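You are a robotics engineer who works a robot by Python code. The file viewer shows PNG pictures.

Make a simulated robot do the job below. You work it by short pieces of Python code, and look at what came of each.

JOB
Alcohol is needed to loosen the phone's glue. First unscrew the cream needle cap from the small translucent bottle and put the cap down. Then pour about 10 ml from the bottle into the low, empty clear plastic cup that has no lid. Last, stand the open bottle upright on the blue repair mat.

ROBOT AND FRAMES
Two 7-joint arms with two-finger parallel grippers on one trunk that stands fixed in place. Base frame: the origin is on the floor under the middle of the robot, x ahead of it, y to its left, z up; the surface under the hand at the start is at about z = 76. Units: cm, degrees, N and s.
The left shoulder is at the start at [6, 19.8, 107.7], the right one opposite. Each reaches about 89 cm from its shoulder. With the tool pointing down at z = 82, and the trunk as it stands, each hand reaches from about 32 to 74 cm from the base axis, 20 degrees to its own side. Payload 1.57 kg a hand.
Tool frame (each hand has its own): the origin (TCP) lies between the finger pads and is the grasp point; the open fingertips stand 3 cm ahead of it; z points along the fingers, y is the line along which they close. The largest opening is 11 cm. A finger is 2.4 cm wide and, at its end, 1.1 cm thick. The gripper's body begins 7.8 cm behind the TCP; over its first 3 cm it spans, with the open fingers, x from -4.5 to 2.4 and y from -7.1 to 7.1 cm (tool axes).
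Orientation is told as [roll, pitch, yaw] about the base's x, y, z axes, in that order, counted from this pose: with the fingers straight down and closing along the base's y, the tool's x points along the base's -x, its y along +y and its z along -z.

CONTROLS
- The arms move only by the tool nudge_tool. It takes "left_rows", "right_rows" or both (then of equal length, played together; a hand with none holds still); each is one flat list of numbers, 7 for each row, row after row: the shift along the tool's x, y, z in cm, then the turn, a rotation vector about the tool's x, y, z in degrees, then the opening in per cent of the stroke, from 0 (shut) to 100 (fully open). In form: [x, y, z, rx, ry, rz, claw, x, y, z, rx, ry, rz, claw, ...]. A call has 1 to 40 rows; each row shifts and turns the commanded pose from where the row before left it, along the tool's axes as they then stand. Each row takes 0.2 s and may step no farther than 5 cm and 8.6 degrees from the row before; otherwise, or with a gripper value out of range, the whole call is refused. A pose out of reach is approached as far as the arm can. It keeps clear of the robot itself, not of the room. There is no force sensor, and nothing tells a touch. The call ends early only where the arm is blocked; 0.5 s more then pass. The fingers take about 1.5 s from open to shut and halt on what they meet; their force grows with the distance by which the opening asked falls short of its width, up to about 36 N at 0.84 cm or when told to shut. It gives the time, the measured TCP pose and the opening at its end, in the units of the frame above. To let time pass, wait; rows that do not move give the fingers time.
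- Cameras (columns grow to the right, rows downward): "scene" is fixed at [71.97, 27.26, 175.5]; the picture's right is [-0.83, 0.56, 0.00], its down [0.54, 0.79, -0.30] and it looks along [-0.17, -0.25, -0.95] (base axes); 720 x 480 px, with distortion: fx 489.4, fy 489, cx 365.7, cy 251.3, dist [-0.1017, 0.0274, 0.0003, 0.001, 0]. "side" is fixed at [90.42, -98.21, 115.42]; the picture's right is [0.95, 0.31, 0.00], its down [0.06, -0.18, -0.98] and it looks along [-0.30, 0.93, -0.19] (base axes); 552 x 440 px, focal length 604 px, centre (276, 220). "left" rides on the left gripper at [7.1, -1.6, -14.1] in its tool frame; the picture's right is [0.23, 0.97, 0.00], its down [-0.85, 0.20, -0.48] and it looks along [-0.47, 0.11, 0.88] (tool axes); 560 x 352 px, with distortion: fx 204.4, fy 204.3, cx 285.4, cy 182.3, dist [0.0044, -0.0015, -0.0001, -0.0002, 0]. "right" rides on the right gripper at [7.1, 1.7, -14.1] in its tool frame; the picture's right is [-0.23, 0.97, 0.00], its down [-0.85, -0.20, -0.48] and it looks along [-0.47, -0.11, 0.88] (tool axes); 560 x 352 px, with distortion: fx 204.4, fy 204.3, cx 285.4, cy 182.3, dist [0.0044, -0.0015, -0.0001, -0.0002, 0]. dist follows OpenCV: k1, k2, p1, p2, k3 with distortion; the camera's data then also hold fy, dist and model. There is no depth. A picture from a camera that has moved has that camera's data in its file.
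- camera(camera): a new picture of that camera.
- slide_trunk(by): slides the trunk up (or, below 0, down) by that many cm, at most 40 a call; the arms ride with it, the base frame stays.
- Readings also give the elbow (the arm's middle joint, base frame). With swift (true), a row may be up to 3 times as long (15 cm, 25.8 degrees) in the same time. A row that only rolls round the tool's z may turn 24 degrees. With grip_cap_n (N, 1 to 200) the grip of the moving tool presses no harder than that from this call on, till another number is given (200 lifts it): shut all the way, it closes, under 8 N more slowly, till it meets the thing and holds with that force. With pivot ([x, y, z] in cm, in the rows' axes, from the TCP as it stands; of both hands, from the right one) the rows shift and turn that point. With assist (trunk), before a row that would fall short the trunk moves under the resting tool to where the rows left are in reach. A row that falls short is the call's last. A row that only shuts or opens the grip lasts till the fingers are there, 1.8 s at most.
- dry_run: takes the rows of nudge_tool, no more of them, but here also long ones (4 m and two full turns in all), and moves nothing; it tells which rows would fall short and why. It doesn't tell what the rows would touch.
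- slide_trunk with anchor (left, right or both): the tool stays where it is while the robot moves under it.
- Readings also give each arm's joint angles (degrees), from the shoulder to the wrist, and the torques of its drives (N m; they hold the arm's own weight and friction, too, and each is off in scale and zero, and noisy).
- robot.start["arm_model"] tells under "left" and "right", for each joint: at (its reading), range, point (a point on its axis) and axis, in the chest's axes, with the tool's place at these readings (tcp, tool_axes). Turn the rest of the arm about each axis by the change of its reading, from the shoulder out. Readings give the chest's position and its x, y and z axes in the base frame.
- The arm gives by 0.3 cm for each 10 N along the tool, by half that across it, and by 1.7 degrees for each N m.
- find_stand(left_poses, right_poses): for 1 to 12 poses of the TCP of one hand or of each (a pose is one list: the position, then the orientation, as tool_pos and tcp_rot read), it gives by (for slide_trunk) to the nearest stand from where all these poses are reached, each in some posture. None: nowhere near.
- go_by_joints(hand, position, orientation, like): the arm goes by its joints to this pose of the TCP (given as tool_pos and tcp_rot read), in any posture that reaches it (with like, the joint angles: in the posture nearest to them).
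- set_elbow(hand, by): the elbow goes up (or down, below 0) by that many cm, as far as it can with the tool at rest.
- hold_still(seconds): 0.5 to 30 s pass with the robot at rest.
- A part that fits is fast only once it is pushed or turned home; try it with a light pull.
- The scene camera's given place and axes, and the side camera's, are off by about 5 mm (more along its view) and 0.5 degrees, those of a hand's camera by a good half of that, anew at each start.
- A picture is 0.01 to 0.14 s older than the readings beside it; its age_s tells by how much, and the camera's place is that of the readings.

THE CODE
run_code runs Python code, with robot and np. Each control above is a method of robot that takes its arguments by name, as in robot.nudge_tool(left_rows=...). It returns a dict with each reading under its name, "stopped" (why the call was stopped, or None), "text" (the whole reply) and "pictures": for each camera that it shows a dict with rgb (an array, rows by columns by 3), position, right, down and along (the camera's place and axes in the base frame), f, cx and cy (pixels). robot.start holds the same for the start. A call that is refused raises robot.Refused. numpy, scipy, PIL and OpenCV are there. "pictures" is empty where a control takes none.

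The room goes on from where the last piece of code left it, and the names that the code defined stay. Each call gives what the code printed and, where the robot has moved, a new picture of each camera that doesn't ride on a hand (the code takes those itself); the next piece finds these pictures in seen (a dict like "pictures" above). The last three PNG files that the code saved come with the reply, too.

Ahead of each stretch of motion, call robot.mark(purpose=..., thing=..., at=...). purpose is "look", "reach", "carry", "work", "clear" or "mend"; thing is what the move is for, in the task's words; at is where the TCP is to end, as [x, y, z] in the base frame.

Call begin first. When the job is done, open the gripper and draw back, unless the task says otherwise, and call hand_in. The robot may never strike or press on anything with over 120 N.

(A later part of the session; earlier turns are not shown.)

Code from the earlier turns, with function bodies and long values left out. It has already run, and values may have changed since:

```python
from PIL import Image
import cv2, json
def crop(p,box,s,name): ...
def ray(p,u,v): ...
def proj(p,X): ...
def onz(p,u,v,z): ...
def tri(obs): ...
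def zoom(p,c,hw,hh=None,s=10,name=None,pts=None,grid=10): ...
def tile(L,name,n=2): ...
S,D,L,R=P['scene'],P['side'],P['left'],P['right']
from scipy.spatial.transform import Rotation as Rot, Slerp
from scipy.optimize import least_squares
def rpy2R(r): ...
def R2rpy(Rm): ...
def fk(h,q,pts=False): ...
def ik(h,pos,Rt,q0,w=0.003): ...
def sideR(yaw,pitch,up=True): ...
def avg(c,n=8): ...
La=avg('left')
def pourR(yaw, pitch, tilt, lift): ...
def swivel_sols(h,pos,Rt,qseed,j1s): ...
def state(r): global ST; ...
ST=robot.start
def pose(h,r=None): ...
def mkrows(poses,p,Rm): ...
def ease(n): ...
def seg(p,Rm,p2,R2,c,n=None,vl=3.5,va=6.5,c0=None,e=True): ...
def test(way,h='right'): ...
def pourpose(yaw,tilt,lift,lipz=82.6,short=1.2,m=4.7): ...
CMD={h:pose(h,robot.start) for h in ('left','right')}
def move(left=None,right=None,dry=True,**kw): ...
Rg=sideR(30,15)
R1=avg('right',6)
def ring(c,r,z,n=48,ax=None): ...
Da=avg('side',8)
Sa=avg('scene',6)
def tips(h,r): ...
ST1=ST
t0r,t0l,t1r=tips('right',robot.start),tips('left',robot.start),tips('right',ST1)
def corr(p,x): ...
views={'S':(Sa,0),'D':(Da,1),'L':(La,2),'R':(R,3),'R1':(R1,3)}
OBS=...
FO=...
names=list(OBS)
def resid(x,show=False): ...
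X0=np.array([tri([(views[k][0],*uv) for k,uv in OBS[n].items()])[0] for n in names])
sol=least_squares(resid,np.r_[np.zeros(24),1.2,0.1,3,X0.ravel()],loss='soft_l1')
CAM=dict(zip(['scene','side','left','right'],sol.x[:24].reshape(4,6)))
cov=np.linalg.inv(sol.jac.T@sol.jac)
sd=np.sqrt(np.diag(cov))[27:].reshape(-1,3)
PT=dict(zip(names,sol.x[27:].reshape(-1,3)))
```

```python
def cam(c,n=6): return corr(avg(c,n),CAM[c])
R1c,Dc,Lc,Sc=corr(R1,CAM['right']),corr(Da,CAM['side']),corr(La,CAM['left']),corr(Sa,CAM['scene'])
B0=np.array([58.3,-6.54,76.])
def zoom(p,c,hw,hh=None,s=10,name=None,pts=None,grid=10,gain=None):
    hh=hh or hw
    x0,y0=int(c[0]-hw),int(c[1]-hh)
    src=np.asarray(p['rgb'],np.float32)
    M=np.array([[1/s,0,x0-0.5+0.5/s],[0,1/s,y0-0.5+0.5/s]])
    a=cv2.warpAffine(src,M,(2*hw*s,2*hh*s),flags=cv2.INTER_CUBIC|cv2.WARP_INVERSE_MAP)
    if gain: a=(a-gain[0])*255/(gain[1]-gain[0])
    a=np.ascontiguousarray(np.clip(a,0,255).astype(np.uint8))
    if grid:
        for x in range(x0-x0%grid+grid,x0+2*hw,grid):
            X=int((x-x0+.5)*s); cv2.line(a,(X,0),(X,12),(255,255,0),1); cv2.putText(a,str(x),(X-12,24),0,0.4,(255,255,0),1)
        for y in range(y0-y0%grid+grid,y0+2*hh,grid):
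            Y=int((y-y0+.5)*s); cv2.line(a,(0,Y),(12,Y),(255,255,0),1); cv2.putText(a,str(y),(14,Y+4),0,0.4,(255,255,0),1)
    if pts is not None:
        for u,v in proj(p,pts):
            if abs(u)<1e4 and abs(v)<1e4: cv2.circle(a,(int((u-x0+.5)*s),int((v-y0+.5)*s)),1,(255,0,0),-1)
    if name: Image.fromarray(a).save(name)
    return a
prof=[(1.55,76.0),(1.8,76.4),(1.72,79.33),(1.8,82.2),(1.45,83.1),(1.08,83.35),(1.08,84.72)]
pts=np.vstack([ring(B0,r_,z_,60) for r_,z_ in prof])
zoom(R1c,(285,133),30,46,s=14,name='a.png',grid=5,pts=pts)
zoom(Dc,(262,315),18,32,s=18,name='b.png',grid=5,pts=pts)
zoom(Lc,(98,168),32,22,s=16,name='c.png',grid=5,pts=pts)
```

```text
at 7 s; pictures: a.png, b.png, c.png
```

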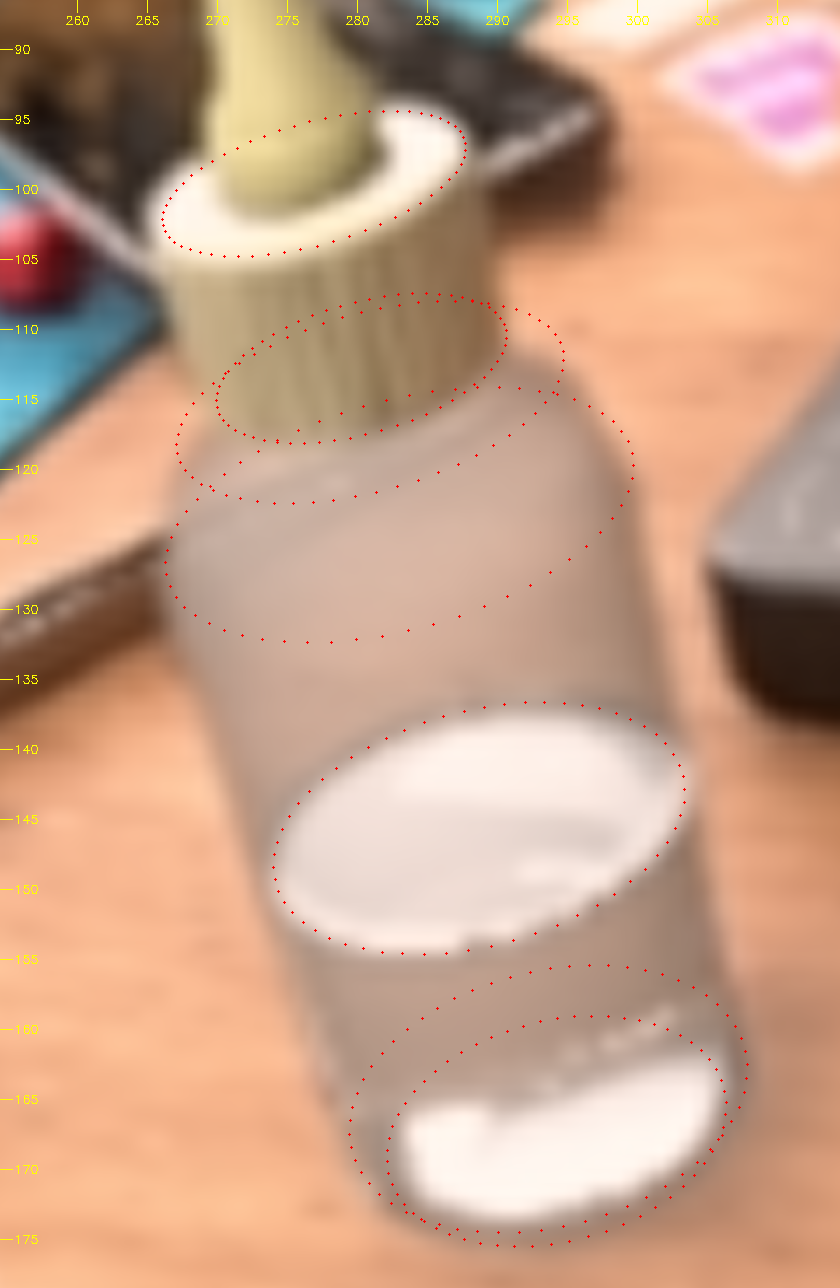

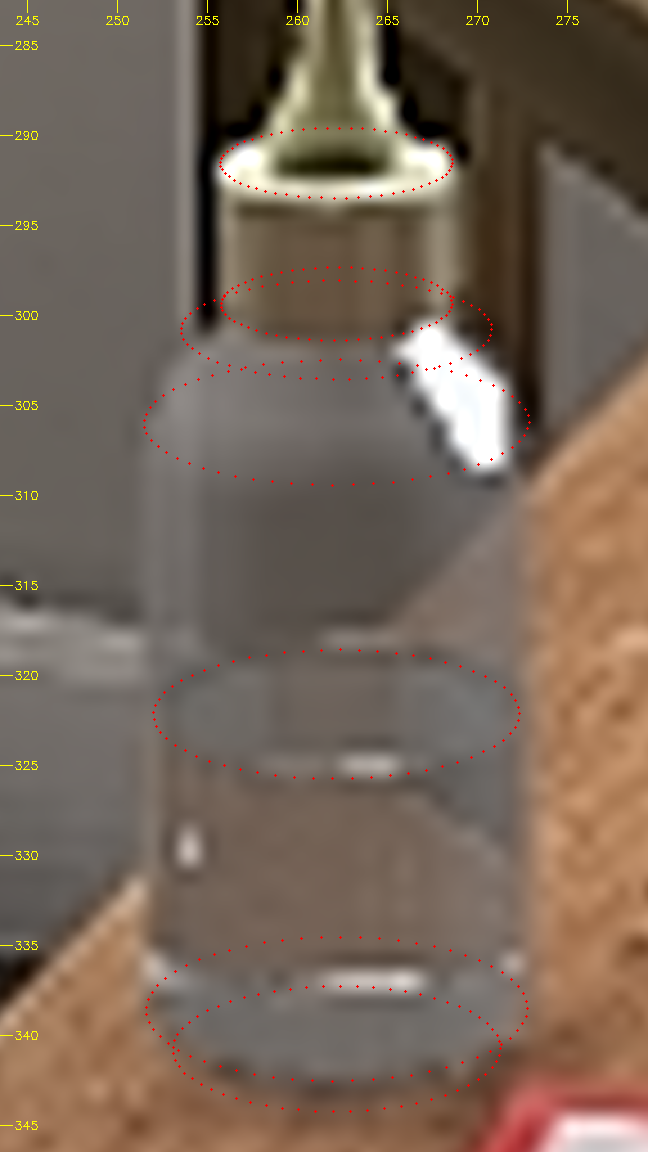

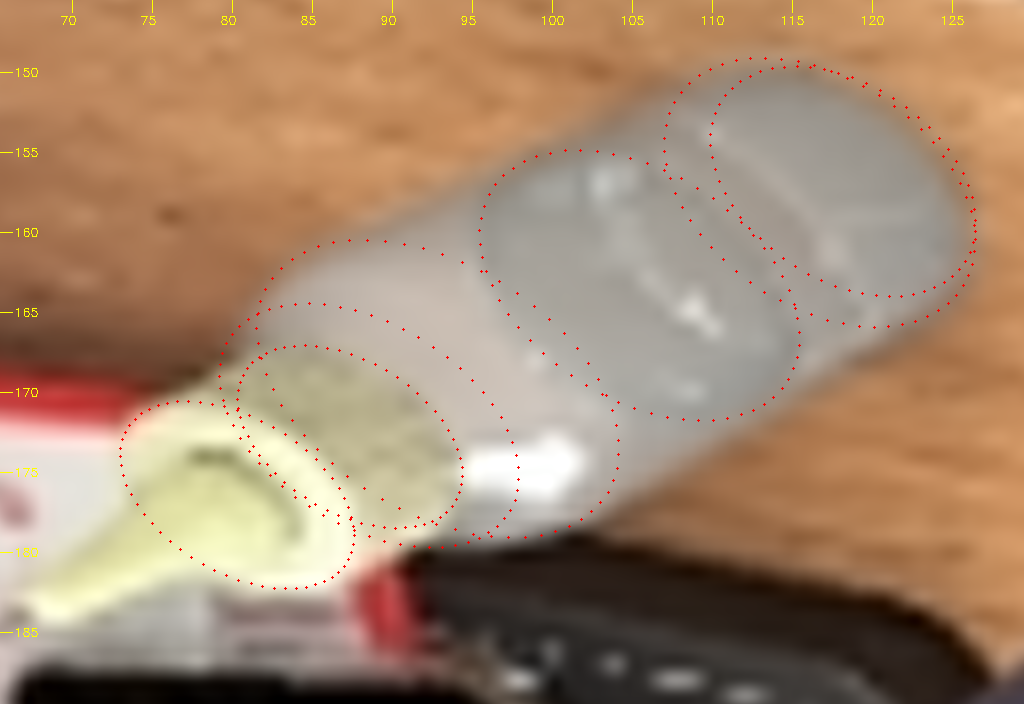

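```python
G=np.array([58.3,-6.54,80.0])
robot.mark(purpose='reach',thing='small translucent bottle',at=G.tolist())
r=move(right=seg(*CMD['right'],G,Rg,55,n=6,c0=58)+[(G,Rg,55)])
R2o=cam('right',4)
print(r['right_gripper_width'])
r=move(right=[(G,Rg,0)],grip_cap_n=20)
R2=cam('right',6); ST2=ST
pts=np.vstack([ring(B0,r_,z_,60) for r_,z_ in prof])
zoom(R2,(285,135),70,90,s=7,name='a.png',pts=pts)
zoom(R2o,(285,135),70,90,s=7,name='b.png',pts=pts)
```

```text
right [58.27 -6.54 79.95] [0.2, 75.0, -149.9] w 6.13 err [-0.03  0.   -0.05] [-0.04 -0.03 -0.09] q [14.2, 59.2, 3.6, 120.1, 145.3, 63.5, -21.4] tau [-4.83, -15.21, 4.21, -0.87, -0.69, 1.28, 0.03]
t 8.6 stopped None chest [0.17, 0.03, 107.81]
6.13
right [58.3  -6.57 79.98] [0.5, 75.3, -149.8] w 3.5 err [ 0.   -0.03 -0.02] [ 0.04 -0.32 -0.28] q [14.3, 59.4, 3.6, 120.0, 145.1, 63.9, -21.4] tau [-5.1, -13.91, 4.32, -1.7, -0.53, 0.89, 0.04]
t 10.1 stopped None chest [0.15, 0.02, 107.81]
at 10 s; pictures: scene, side, a.png, b.png
```

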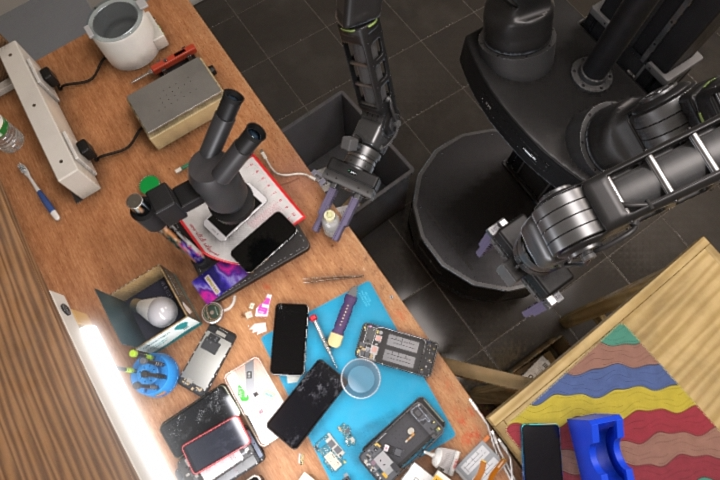

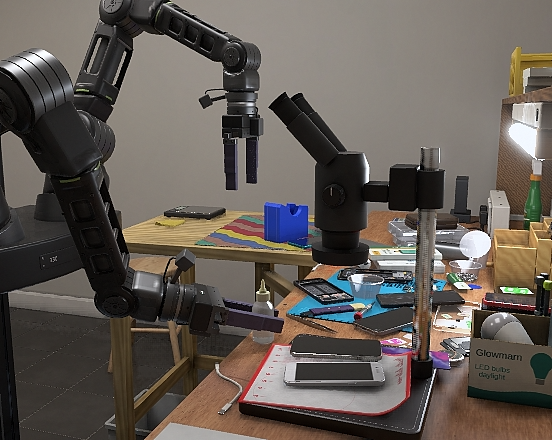

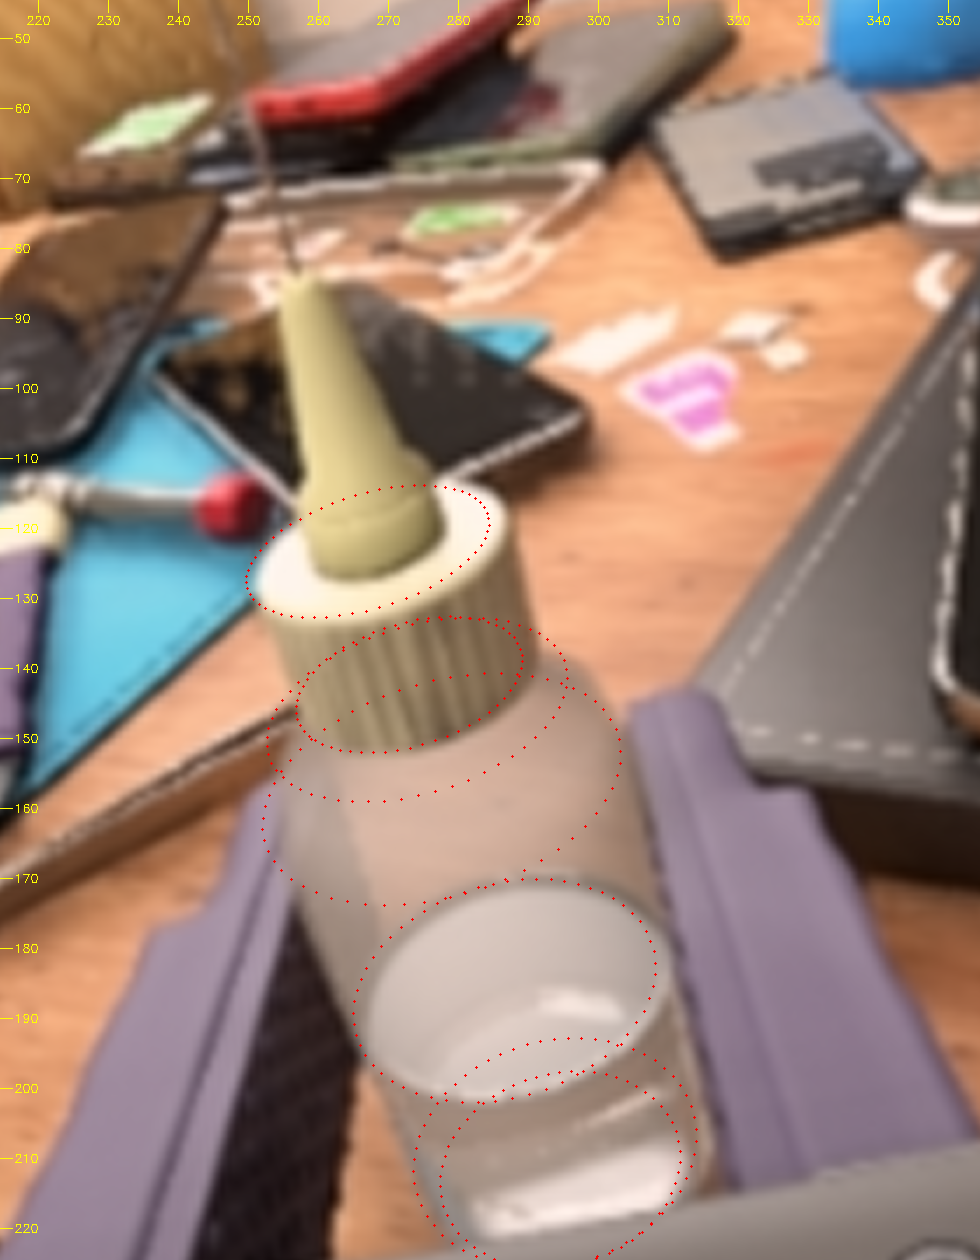

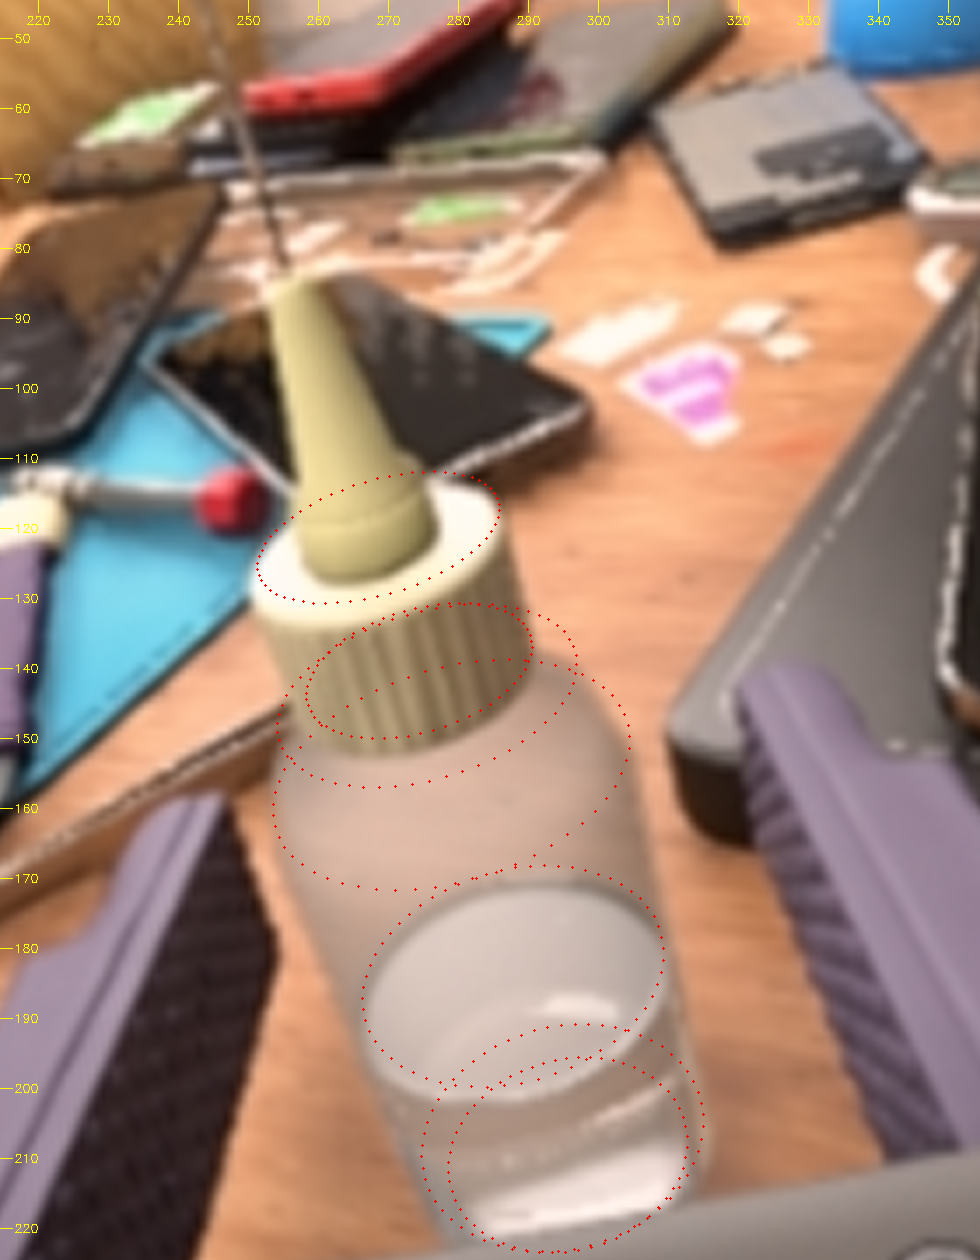

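```python
def downR(yaw): return rpy2R([0,0,yaw])
def turn(p,y0,p2,y1,c,n,c0=None,e=True):
    ts=ease(n) if e else np.arange(1,n+1)/n
    p=np.array(p,float);p2=np.array(p2,float)
    return [(p+(p2-p)*t,downR(y0+(y1-y0)*t),c if c0 is None else c0+(c-c0)*t) for t in ts]
U=np.array([59,4,82.5])
ql=np.array(ST['left_joint angles'])
for z in (97,89):
    q,e=ik('left',np.array([59,4,z]),downR(0),ql,w=0.01); print(q.round(0),e)
def testc(**ways):
    print(robot.dry_run(**{h+'_rows':mkrows(w,*CMD[h]) for h,w in ways.items()})['text'])
for y0 in (-170,-185,-200,-215):
    w=turn(CMD['left'][0],0,[59,4,97],y0,50,8,e=False)+turn([59,4,97],y0,[59,4,89],y0,50,1)
    testc(left=w)
for y1 in (110,125,140):
    w=turn(CMD['left'][0],0,[59,4,97],-180,50,8,e=False)+turn([59,4,97],-180,[59,4,89],-180,50,1)+turn([59,4,89],-180,[59,4,89],y1,50,8,e=False)
    testc(left=w)
```

```text
[-17.  47.   5.  69. -23.  73.  30.] 0.03542439032548731
[-15.  52.   3.  74. -25.  63.  31.] 0.028990549255260345
every row is in reach
every row is in reach
every row is in reach
every row is in reach
every row is in reach
every row is in reach
every row is in reach
at 10 s; pictures: scene, side
```

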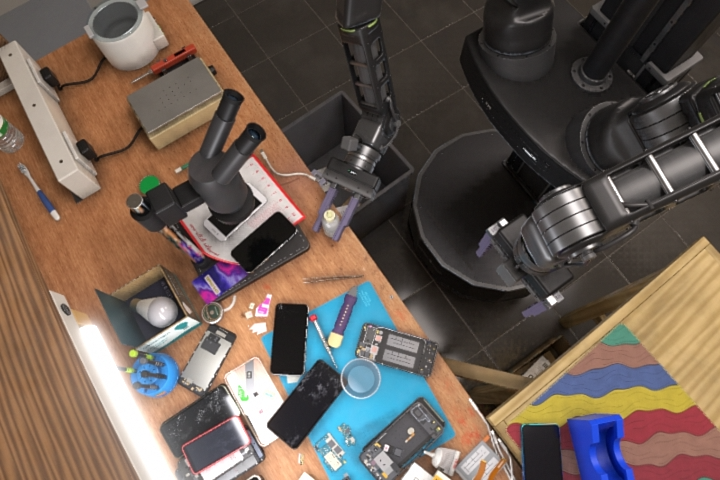

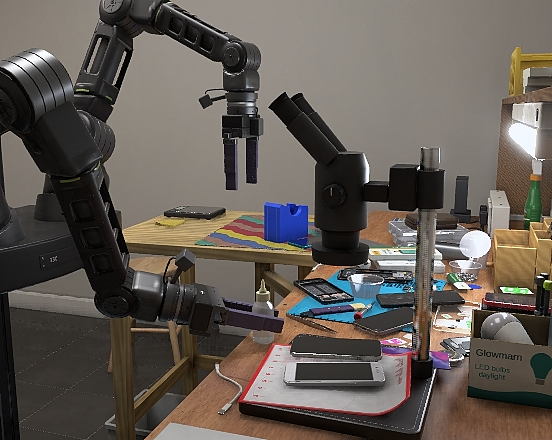

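```python
RU=sideR(45,15)
def bez(p0,c,p1,R0_,R1_,cl,n,c0=None):
    p0,c,p1=map(lambda a:np.array(a,float),(p0,c,p1)); rv=Rot.from_matrix(R0_.T@R1_).as_rotvec()
    return [((1-t)**2*p0+2*t*(1-t)*c+t*t*p1,R0_@Rot.from_rotvec(rv*t).as_matrix(),cl if c0 is None else c0+(cl-c0)*t) for t in ease(n)]
wr=bez(G,G+[0,0,3.5],U,Rg,RU,0,12)
Y0=-188
wl=turn(CMD['left'][0],0,[59,4,97.5],Y0,42,28,c0=100)
robot.mark(purpose='carry',thing='small translucent bottle',at=U.tolist())
r=move(left=wl,right=wr)
R3=cam('right',6); L3=cam('left',6); D3=cam('side',6); ST3=ST
crop(R3,(0,0,560,352),2.2,'a.png'); crop(L3,(0,0,560,352),2.2,'b.png')
```

```text
left [58.93  3.94 97.58] [0.2, 0.3, 172.0] w 4.72 err [-0.07 -0.06  0.08] [-0.24 -0.27 -0.  ] q [-2.6, 48.6, 30.5, 70.8, -41.4, 78.4, -149.0] tau [-6.03, -17.05, 5.77, -6.08, -0.03, -0.06, -0.14]
right [58.81  4.01 82.41] [0.8, 75.0, -134.3] w 3.52 err [-0.19  0.01 -0.09] [-0.15 -0.15 -0.07] q [6.7, 59.9, 7.3, 113.4, 137.8, 52.2, -16.5] tau [-5.77, -15.41, 5.39, -2.66, -0.42, 1.36, -0.03]
t 16.8 stopped None chest [0.39, 0.02, 107.84]
at 17 s; pictures: scene, side, a.png, b.png
```

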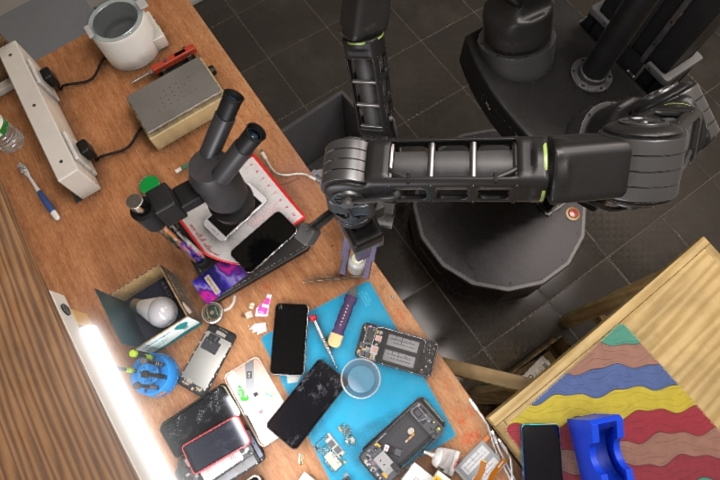

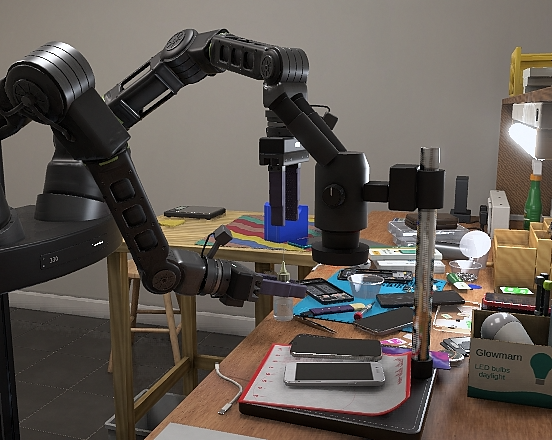

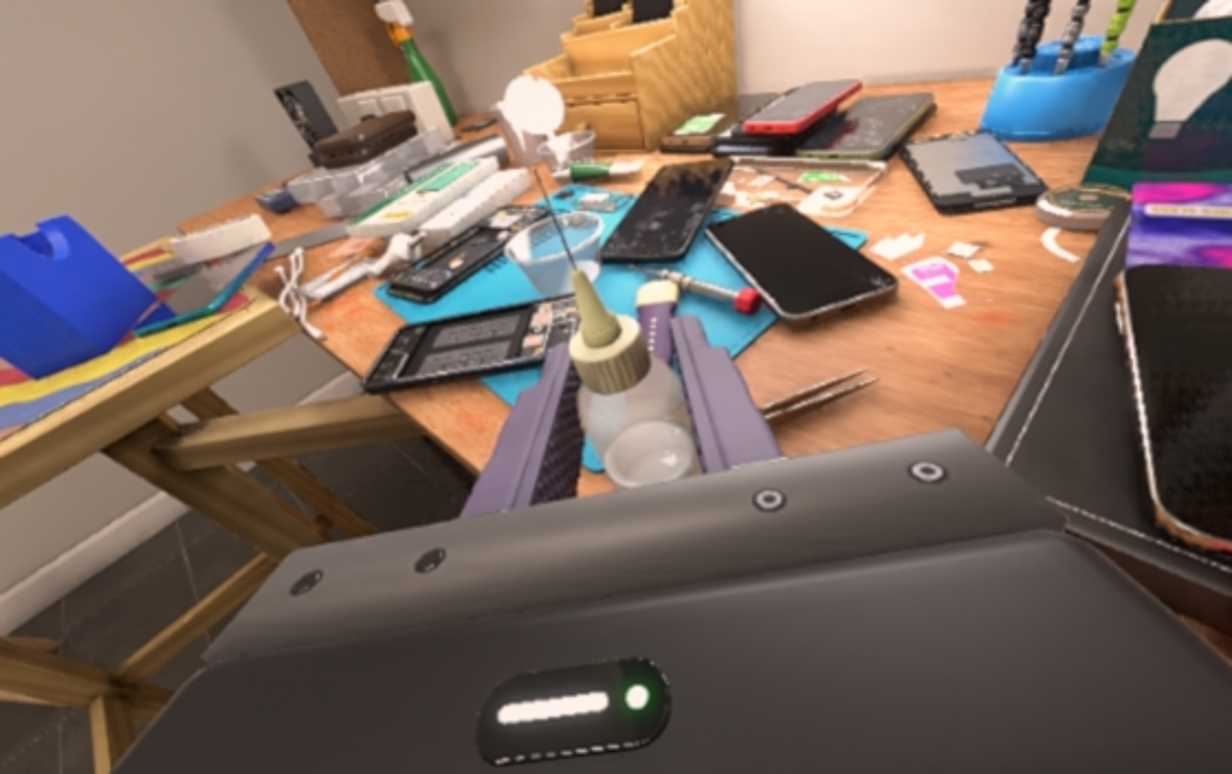

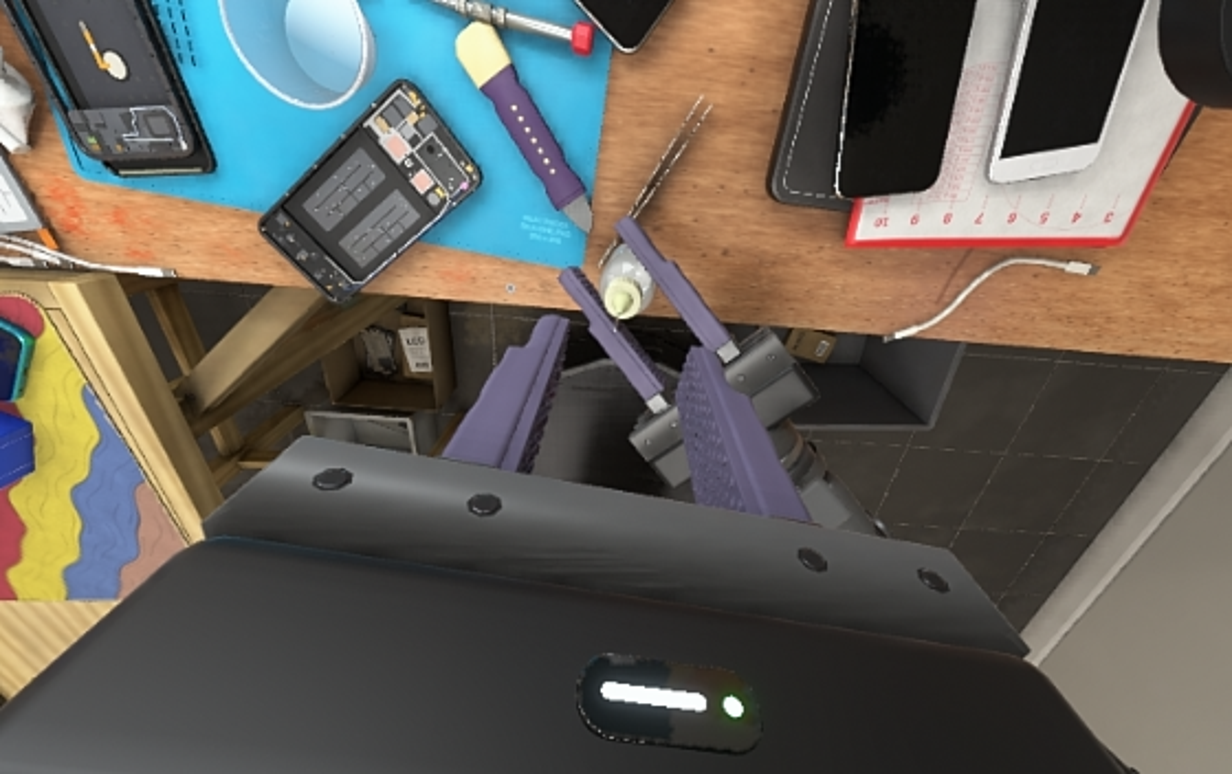

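```python
R3b=cam('right',3)
tile([zoom(R2,(285,150),60,85,s=5),zoom(R3,(285,150),60,85,s=5)],'a.png')
zoom(D3,(283,295),45,45,s=12,name='b.png',grid=5)
zoom(L3,(290,135),45,45,s=12,name='c.png',grid=5)
print(R3['position'],R2['position'])
```

```text
[51.82 -5.28 92.94] [ 49.19 -13.75  90.29]
at 17 s; pictures: a.png, b.png, c.png
```

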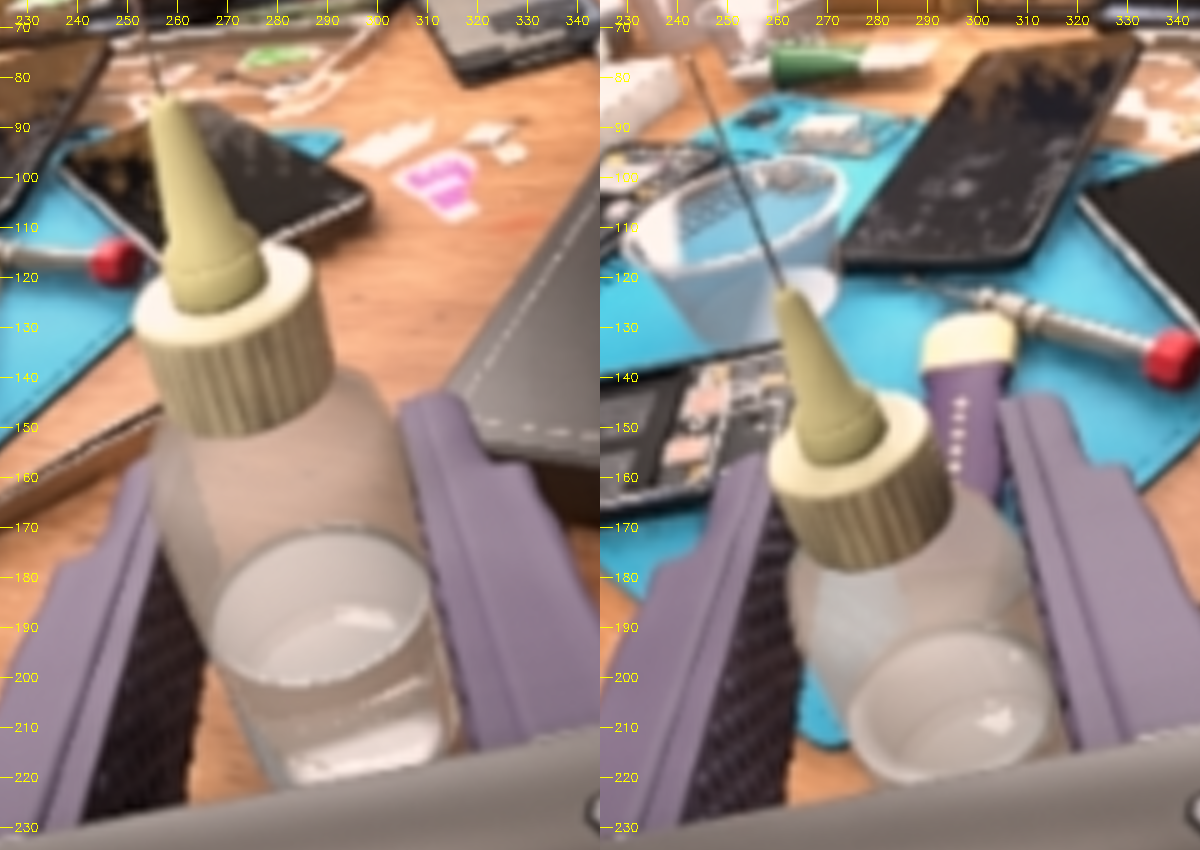

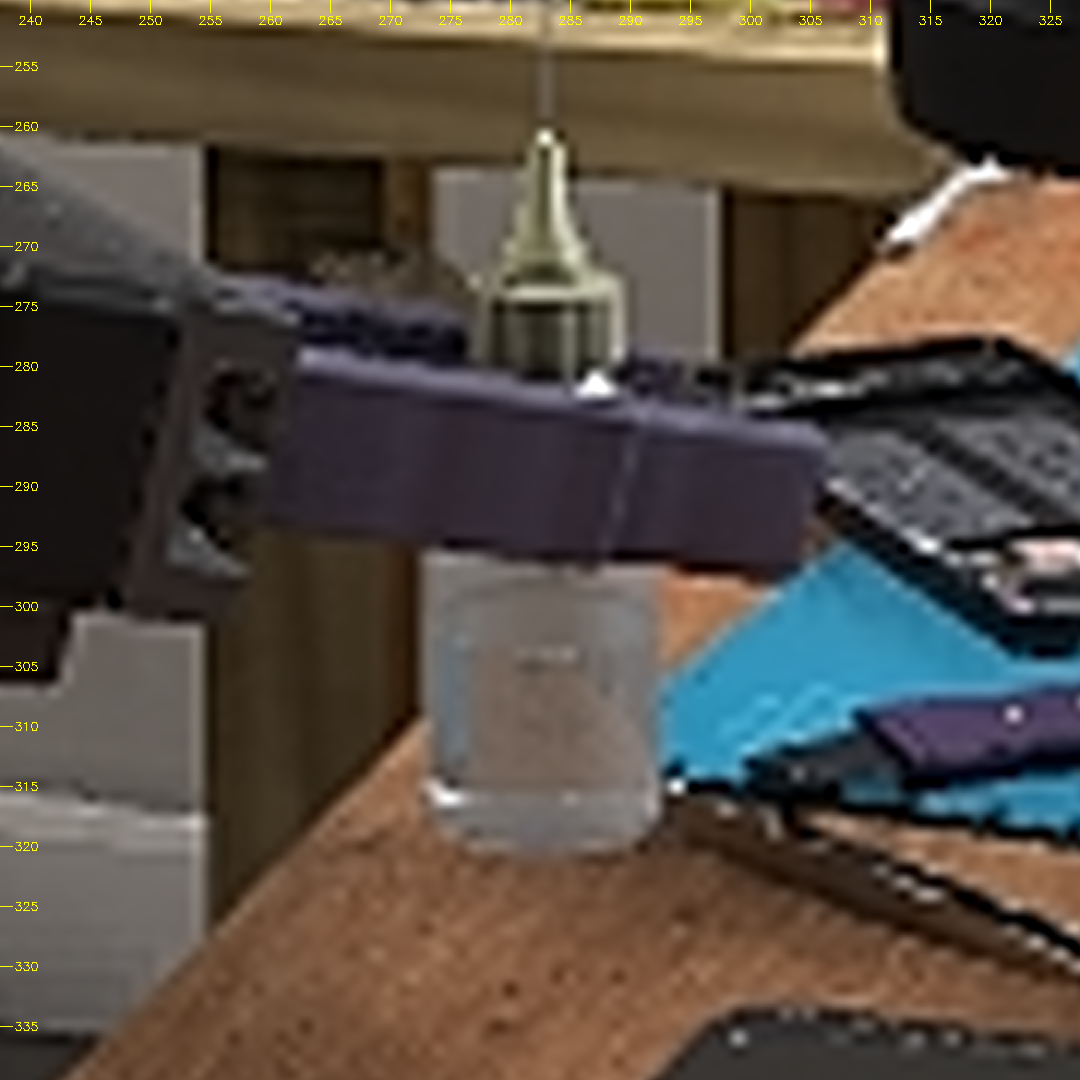

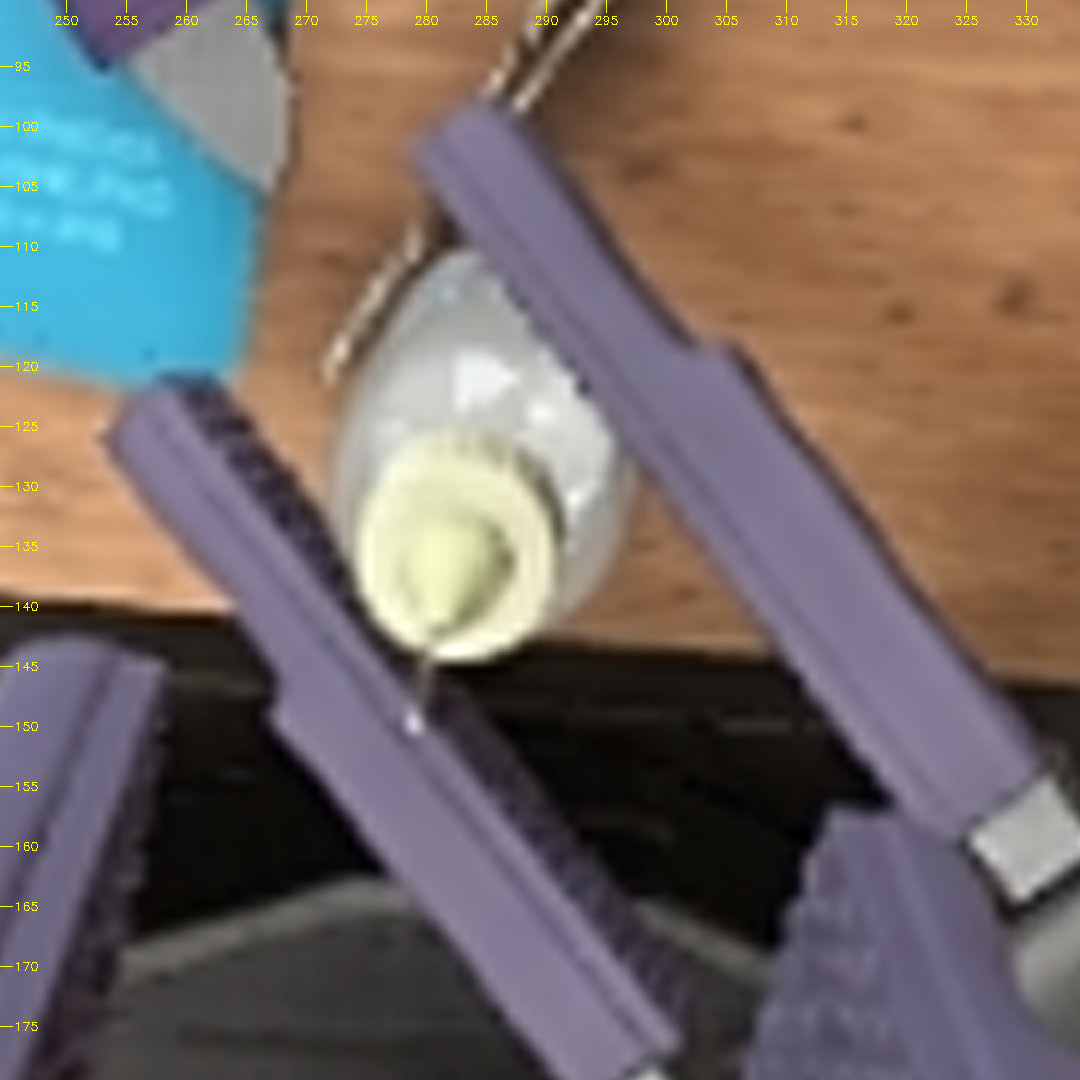

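```python
print('cap',tri([(R3,274.7,153.3),(L3,282.3,136.2),(D3,283,273.3)]))
print('tip',tri([(R3,262.3,122.7),(L3,281,140.8),(D3,282.9,260.7)]))
print('needle',tri([(R3,243,76),(L3,279,149.5)]))
S3=cam('scene',4)
tile([zoom(Sc,(340,275),50,35,s=6),zoom(S3,(340,275),50,35,s=6),zoom(Dc,(310,315),50,35,s=6),zoom(D3,(310,315),50,35,s=6)],'a.png')
print(ST['text'])
```

```text
cap (array([58.61,  4.01, 85.09]), [[0.7, -0.3], [-0.3, -0.1], [-0.3, -0.0]])
tip (array([58.59,  4.17, 87.4 ]), [[1.3, -0.7], [-0.5, 0.7], [0.0, 0.2]])
needle (array([58.44,  4.32, 90.07]), [[1.4, 0.0], [-0.4, 0.5]])
time: 16.8
left_tool_pos: [58.93, 3.94, 97.58]
left_tcp_rot: [0.2, 0.3, 172.0]
left_gripper_width: 4.72
left_joint angles: [-2.6, 48.6, 30.5, 70.8, -41.4, 78.4, -149.0]
left_joint torques: [-6.03, -17.05, 5.77, -6.08, -0.03, -0.06, -0.14]
left_elbow: [30.99, 23.13, 125.79]
right_tool_pos: [58.81, 4.01, 82.41]
right_tcp_rot: [0.8, 75.0, -134.3]
right_gripper_width: 3.52
right_joint angles: [6.7, 59.9, 7.3, 113.4, 137.8, 52.2, -16.5]
right_joint torques: [-5.77, -15.41, 5.39, -2.66, -0.42, 1.36, -0.03]
right_elbow: [34.07, -26.92, 118.85]
left joints allow a turn about the tool's z of: [20.0, -360.0]
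right joints allow a turn about the tool's z of: [260.0, -200.0]
trunk travel left (down, up): [-52.5, 6.5]
chest position: [0.39, 0.02, 107.84]
chest axes: [[1.0, 0.0, -0.0023], [0.0, 1.0, 0.0001], [0.0023, -0.0001, 1.0]]
at 17 s; pictures: a.png
```

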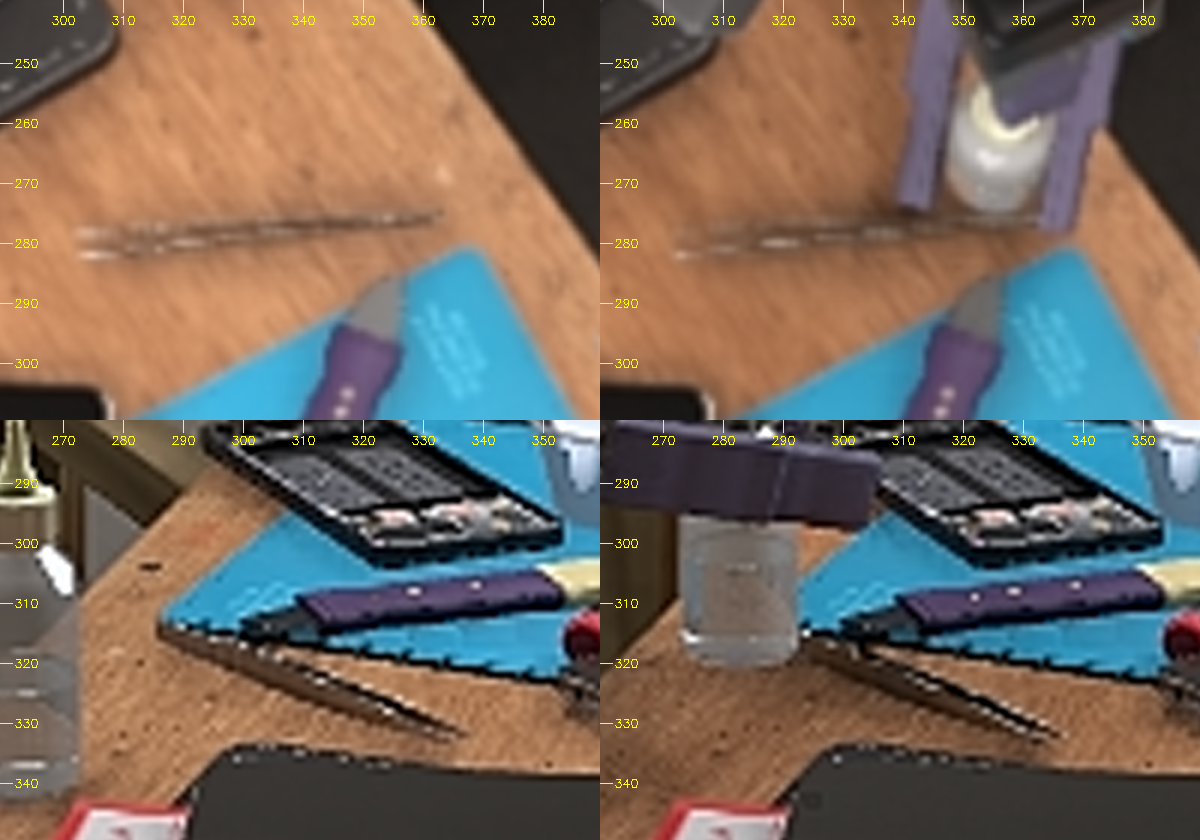

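```python
print('tweezer end',tri([(L3,272,121),(Sc,363,275.3),(Dc,286,314.3),(R1c,221.5,151)]))
print('tweezer tips',tri([(L3,321,45),(Sc,302.5,280.3),(Dc,335,332)]))
B1=np.array([58.62,4.0,0]); dz=0.42
pts=np.vstack([ring(B1,r_,z_+dz,40) for r_,z_ in [(1.55,76.15),(1.8,76.45),(1.72,79.33),(1.8,82.2),(1.08,84.72)]])
tile([zoom(L3,(283,122),25,s=12,pts=pts),zoom(S3,(355,268),25,s=12,pts=pts),zoom(D3,(283,305),25,s=12,pts=pts),zoom(D3,(283,315),25,s=12,gain=(40,170))],'a.png')
zoom(R3,(285,175),50,60,s=9,pts=pts,name='b.png')
```

```text
tweezer end (array([58.65,  5.86, 76.61]), [[-0.5, -0.2], [-0.2, -0.0], [-0.5, -0.2], [0.5, 0.0]])
tweezer tips (array([69.69, -0.4 , 76.69]), [[-1.2, 0.8], [-0.4, -0.7], [0.7, 0.1]])
at 17 s; pictures: a.png, b.png
```

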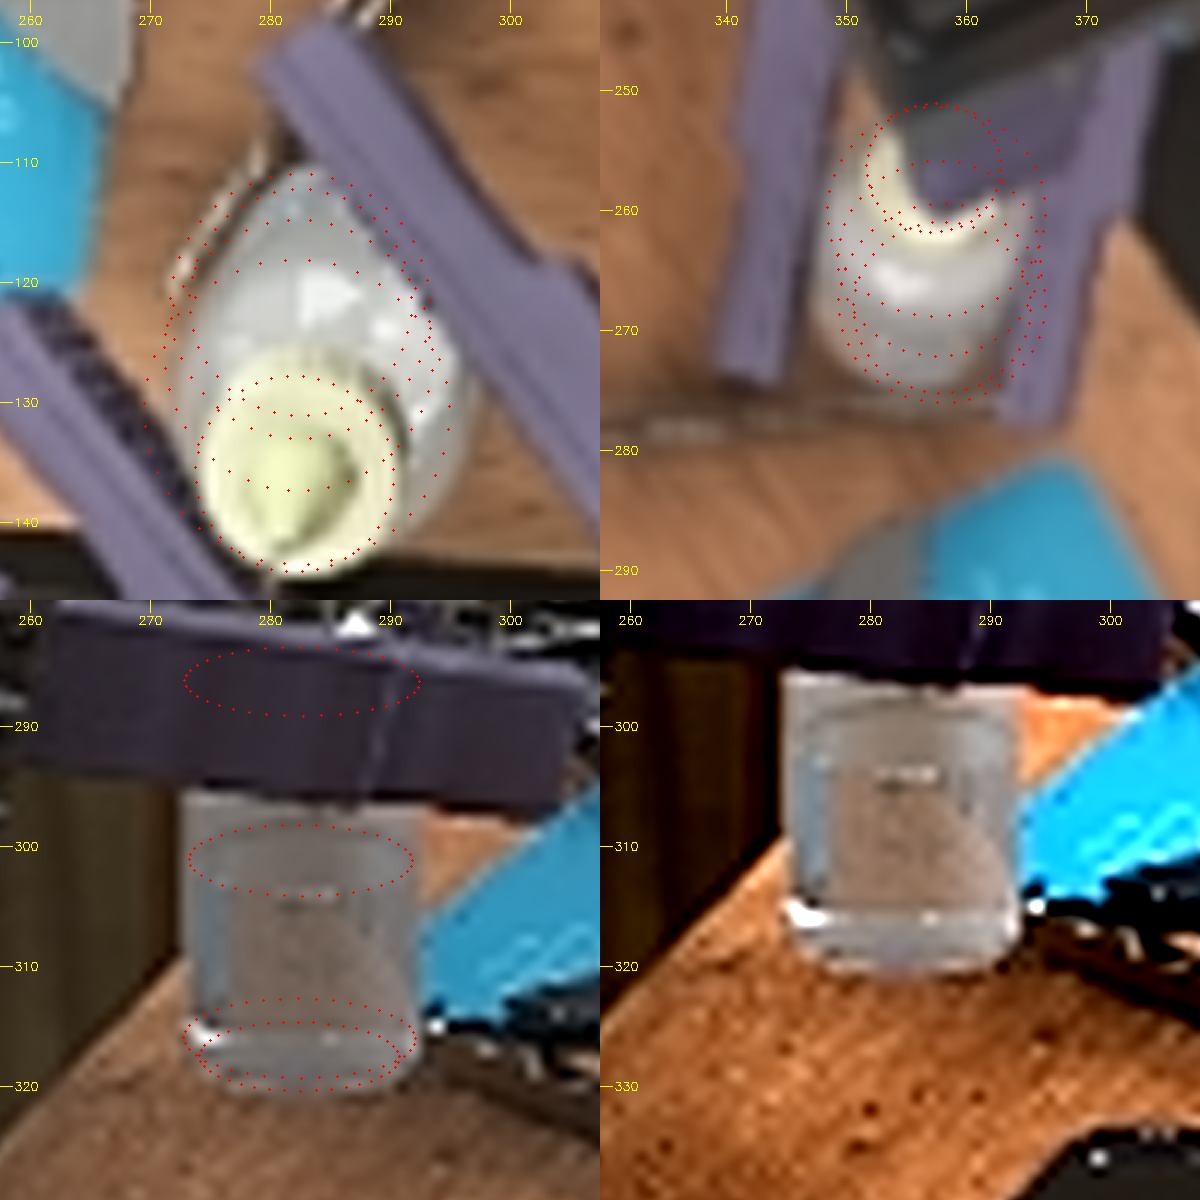

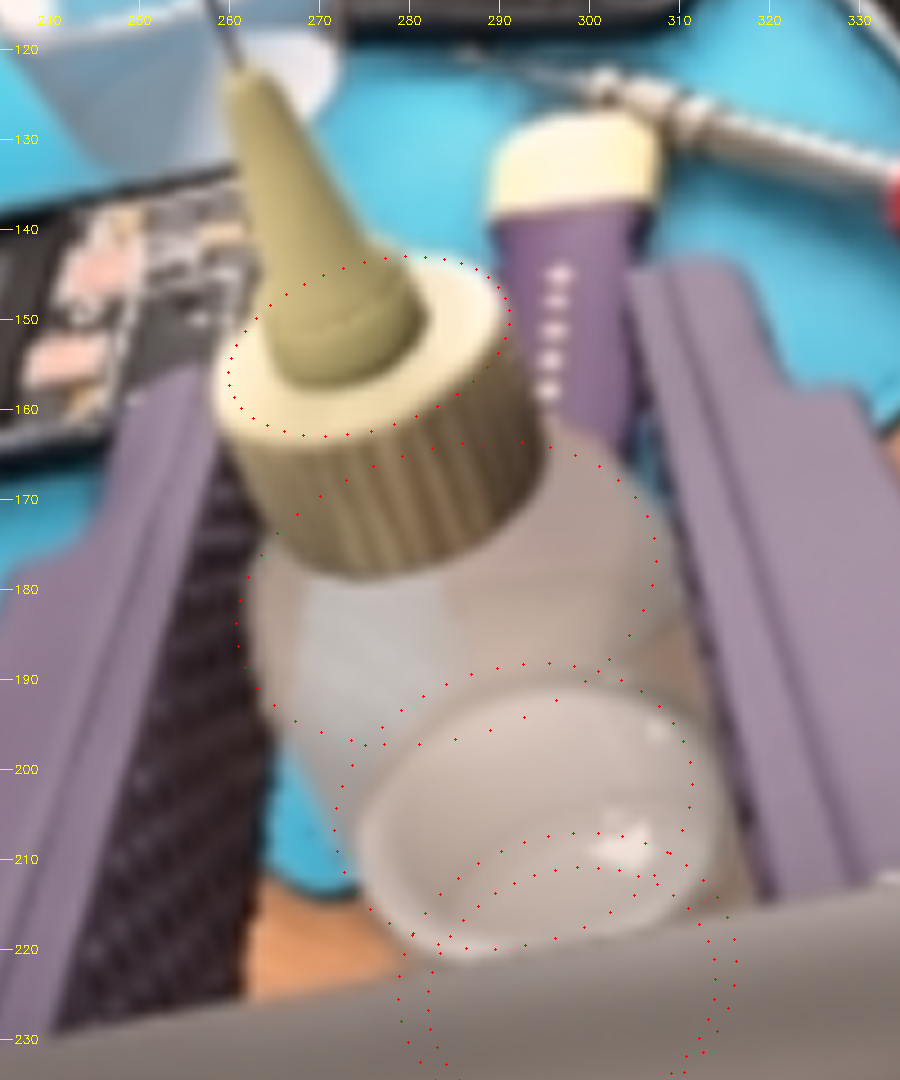

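```python
robot.mark(purpose='mend',thing='small translucent bottle',at=U.tolist())
r=move(right=[(*CMD['right'],26)],grip_cap_n=200)
print(r['text'])
R4=cam('right',4); L4=cam('left',4); D4=cam('side',4)
tile([zoom(R3,(285,165),50,65,s=6),zoom(R4,(285,165),50,65,s=6)],'a.png')
tile([zoom(L3,(283,125),30,s=10),zoom(L4,(283,125),30,s=10),zoom(D3,(283,295),30,s=10),zoom(D4,(283,295),30,s=10)],'b.png')
```

```text
right [58.76  3.96 82.41] [0.6, 74.9, -134.5] w 3.52 err [-0.24 -0.04 -0.09] [-0.18 -0.04 -0.08] q [6.7, 59.8, 7.3, 113.5, 137.8, 52.2, -16.4] tau [-5.8, -15.69, 5.43, -2.32, -0.47, 1.35, 0.02]
t 17.4 stopped None chest [0.4, 0.02, 107.84]
time: 17.4
left_tool_pos: [58.94, 3.94, 97.57]
left_tcp_rot: [0.2, 0.3, 172.0]
left_gripper_width: 4.72
left_joint angles: [-2.6, 48.6, 30.5, 70.8, -41.4, 78.4, -149.0]
left_joint torques: [-5.78, -16.83, 5.78, -6.08, -0.05, -0.13, -0.17]
left_elbow: [30.99, 23.13, 125.79]
right_tool_pos: [58.76, 3.96, 82.41]
right_tcp_rot: [0.6, 74.9, -134.5]
right_gripper_width: 3.52
right_joint angles: [6.7, 59.8, 7.3, 113.5, 137.8, 52.2, -16.4]
right_joint torques: [-5.8, -15.69, 5.43, -2.32, -0.47, 1.35, 0.02]
right_elbow: [34.27, -26.93, 118.47]
right joints allow a turn about the tool's z of: [260.0, -200.0]
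trunk travel left (down, up): [-52.5, 6.5]
chest position: [0.4, 0.02, 107.84]
chest axes: [[1.0, 0.0, -0.0024], [0.0, 1.0, 0.0001], [0.0024, -0.0001, 1.0]]
at 17 s; pictures: scene, side, a.png, b.png
```

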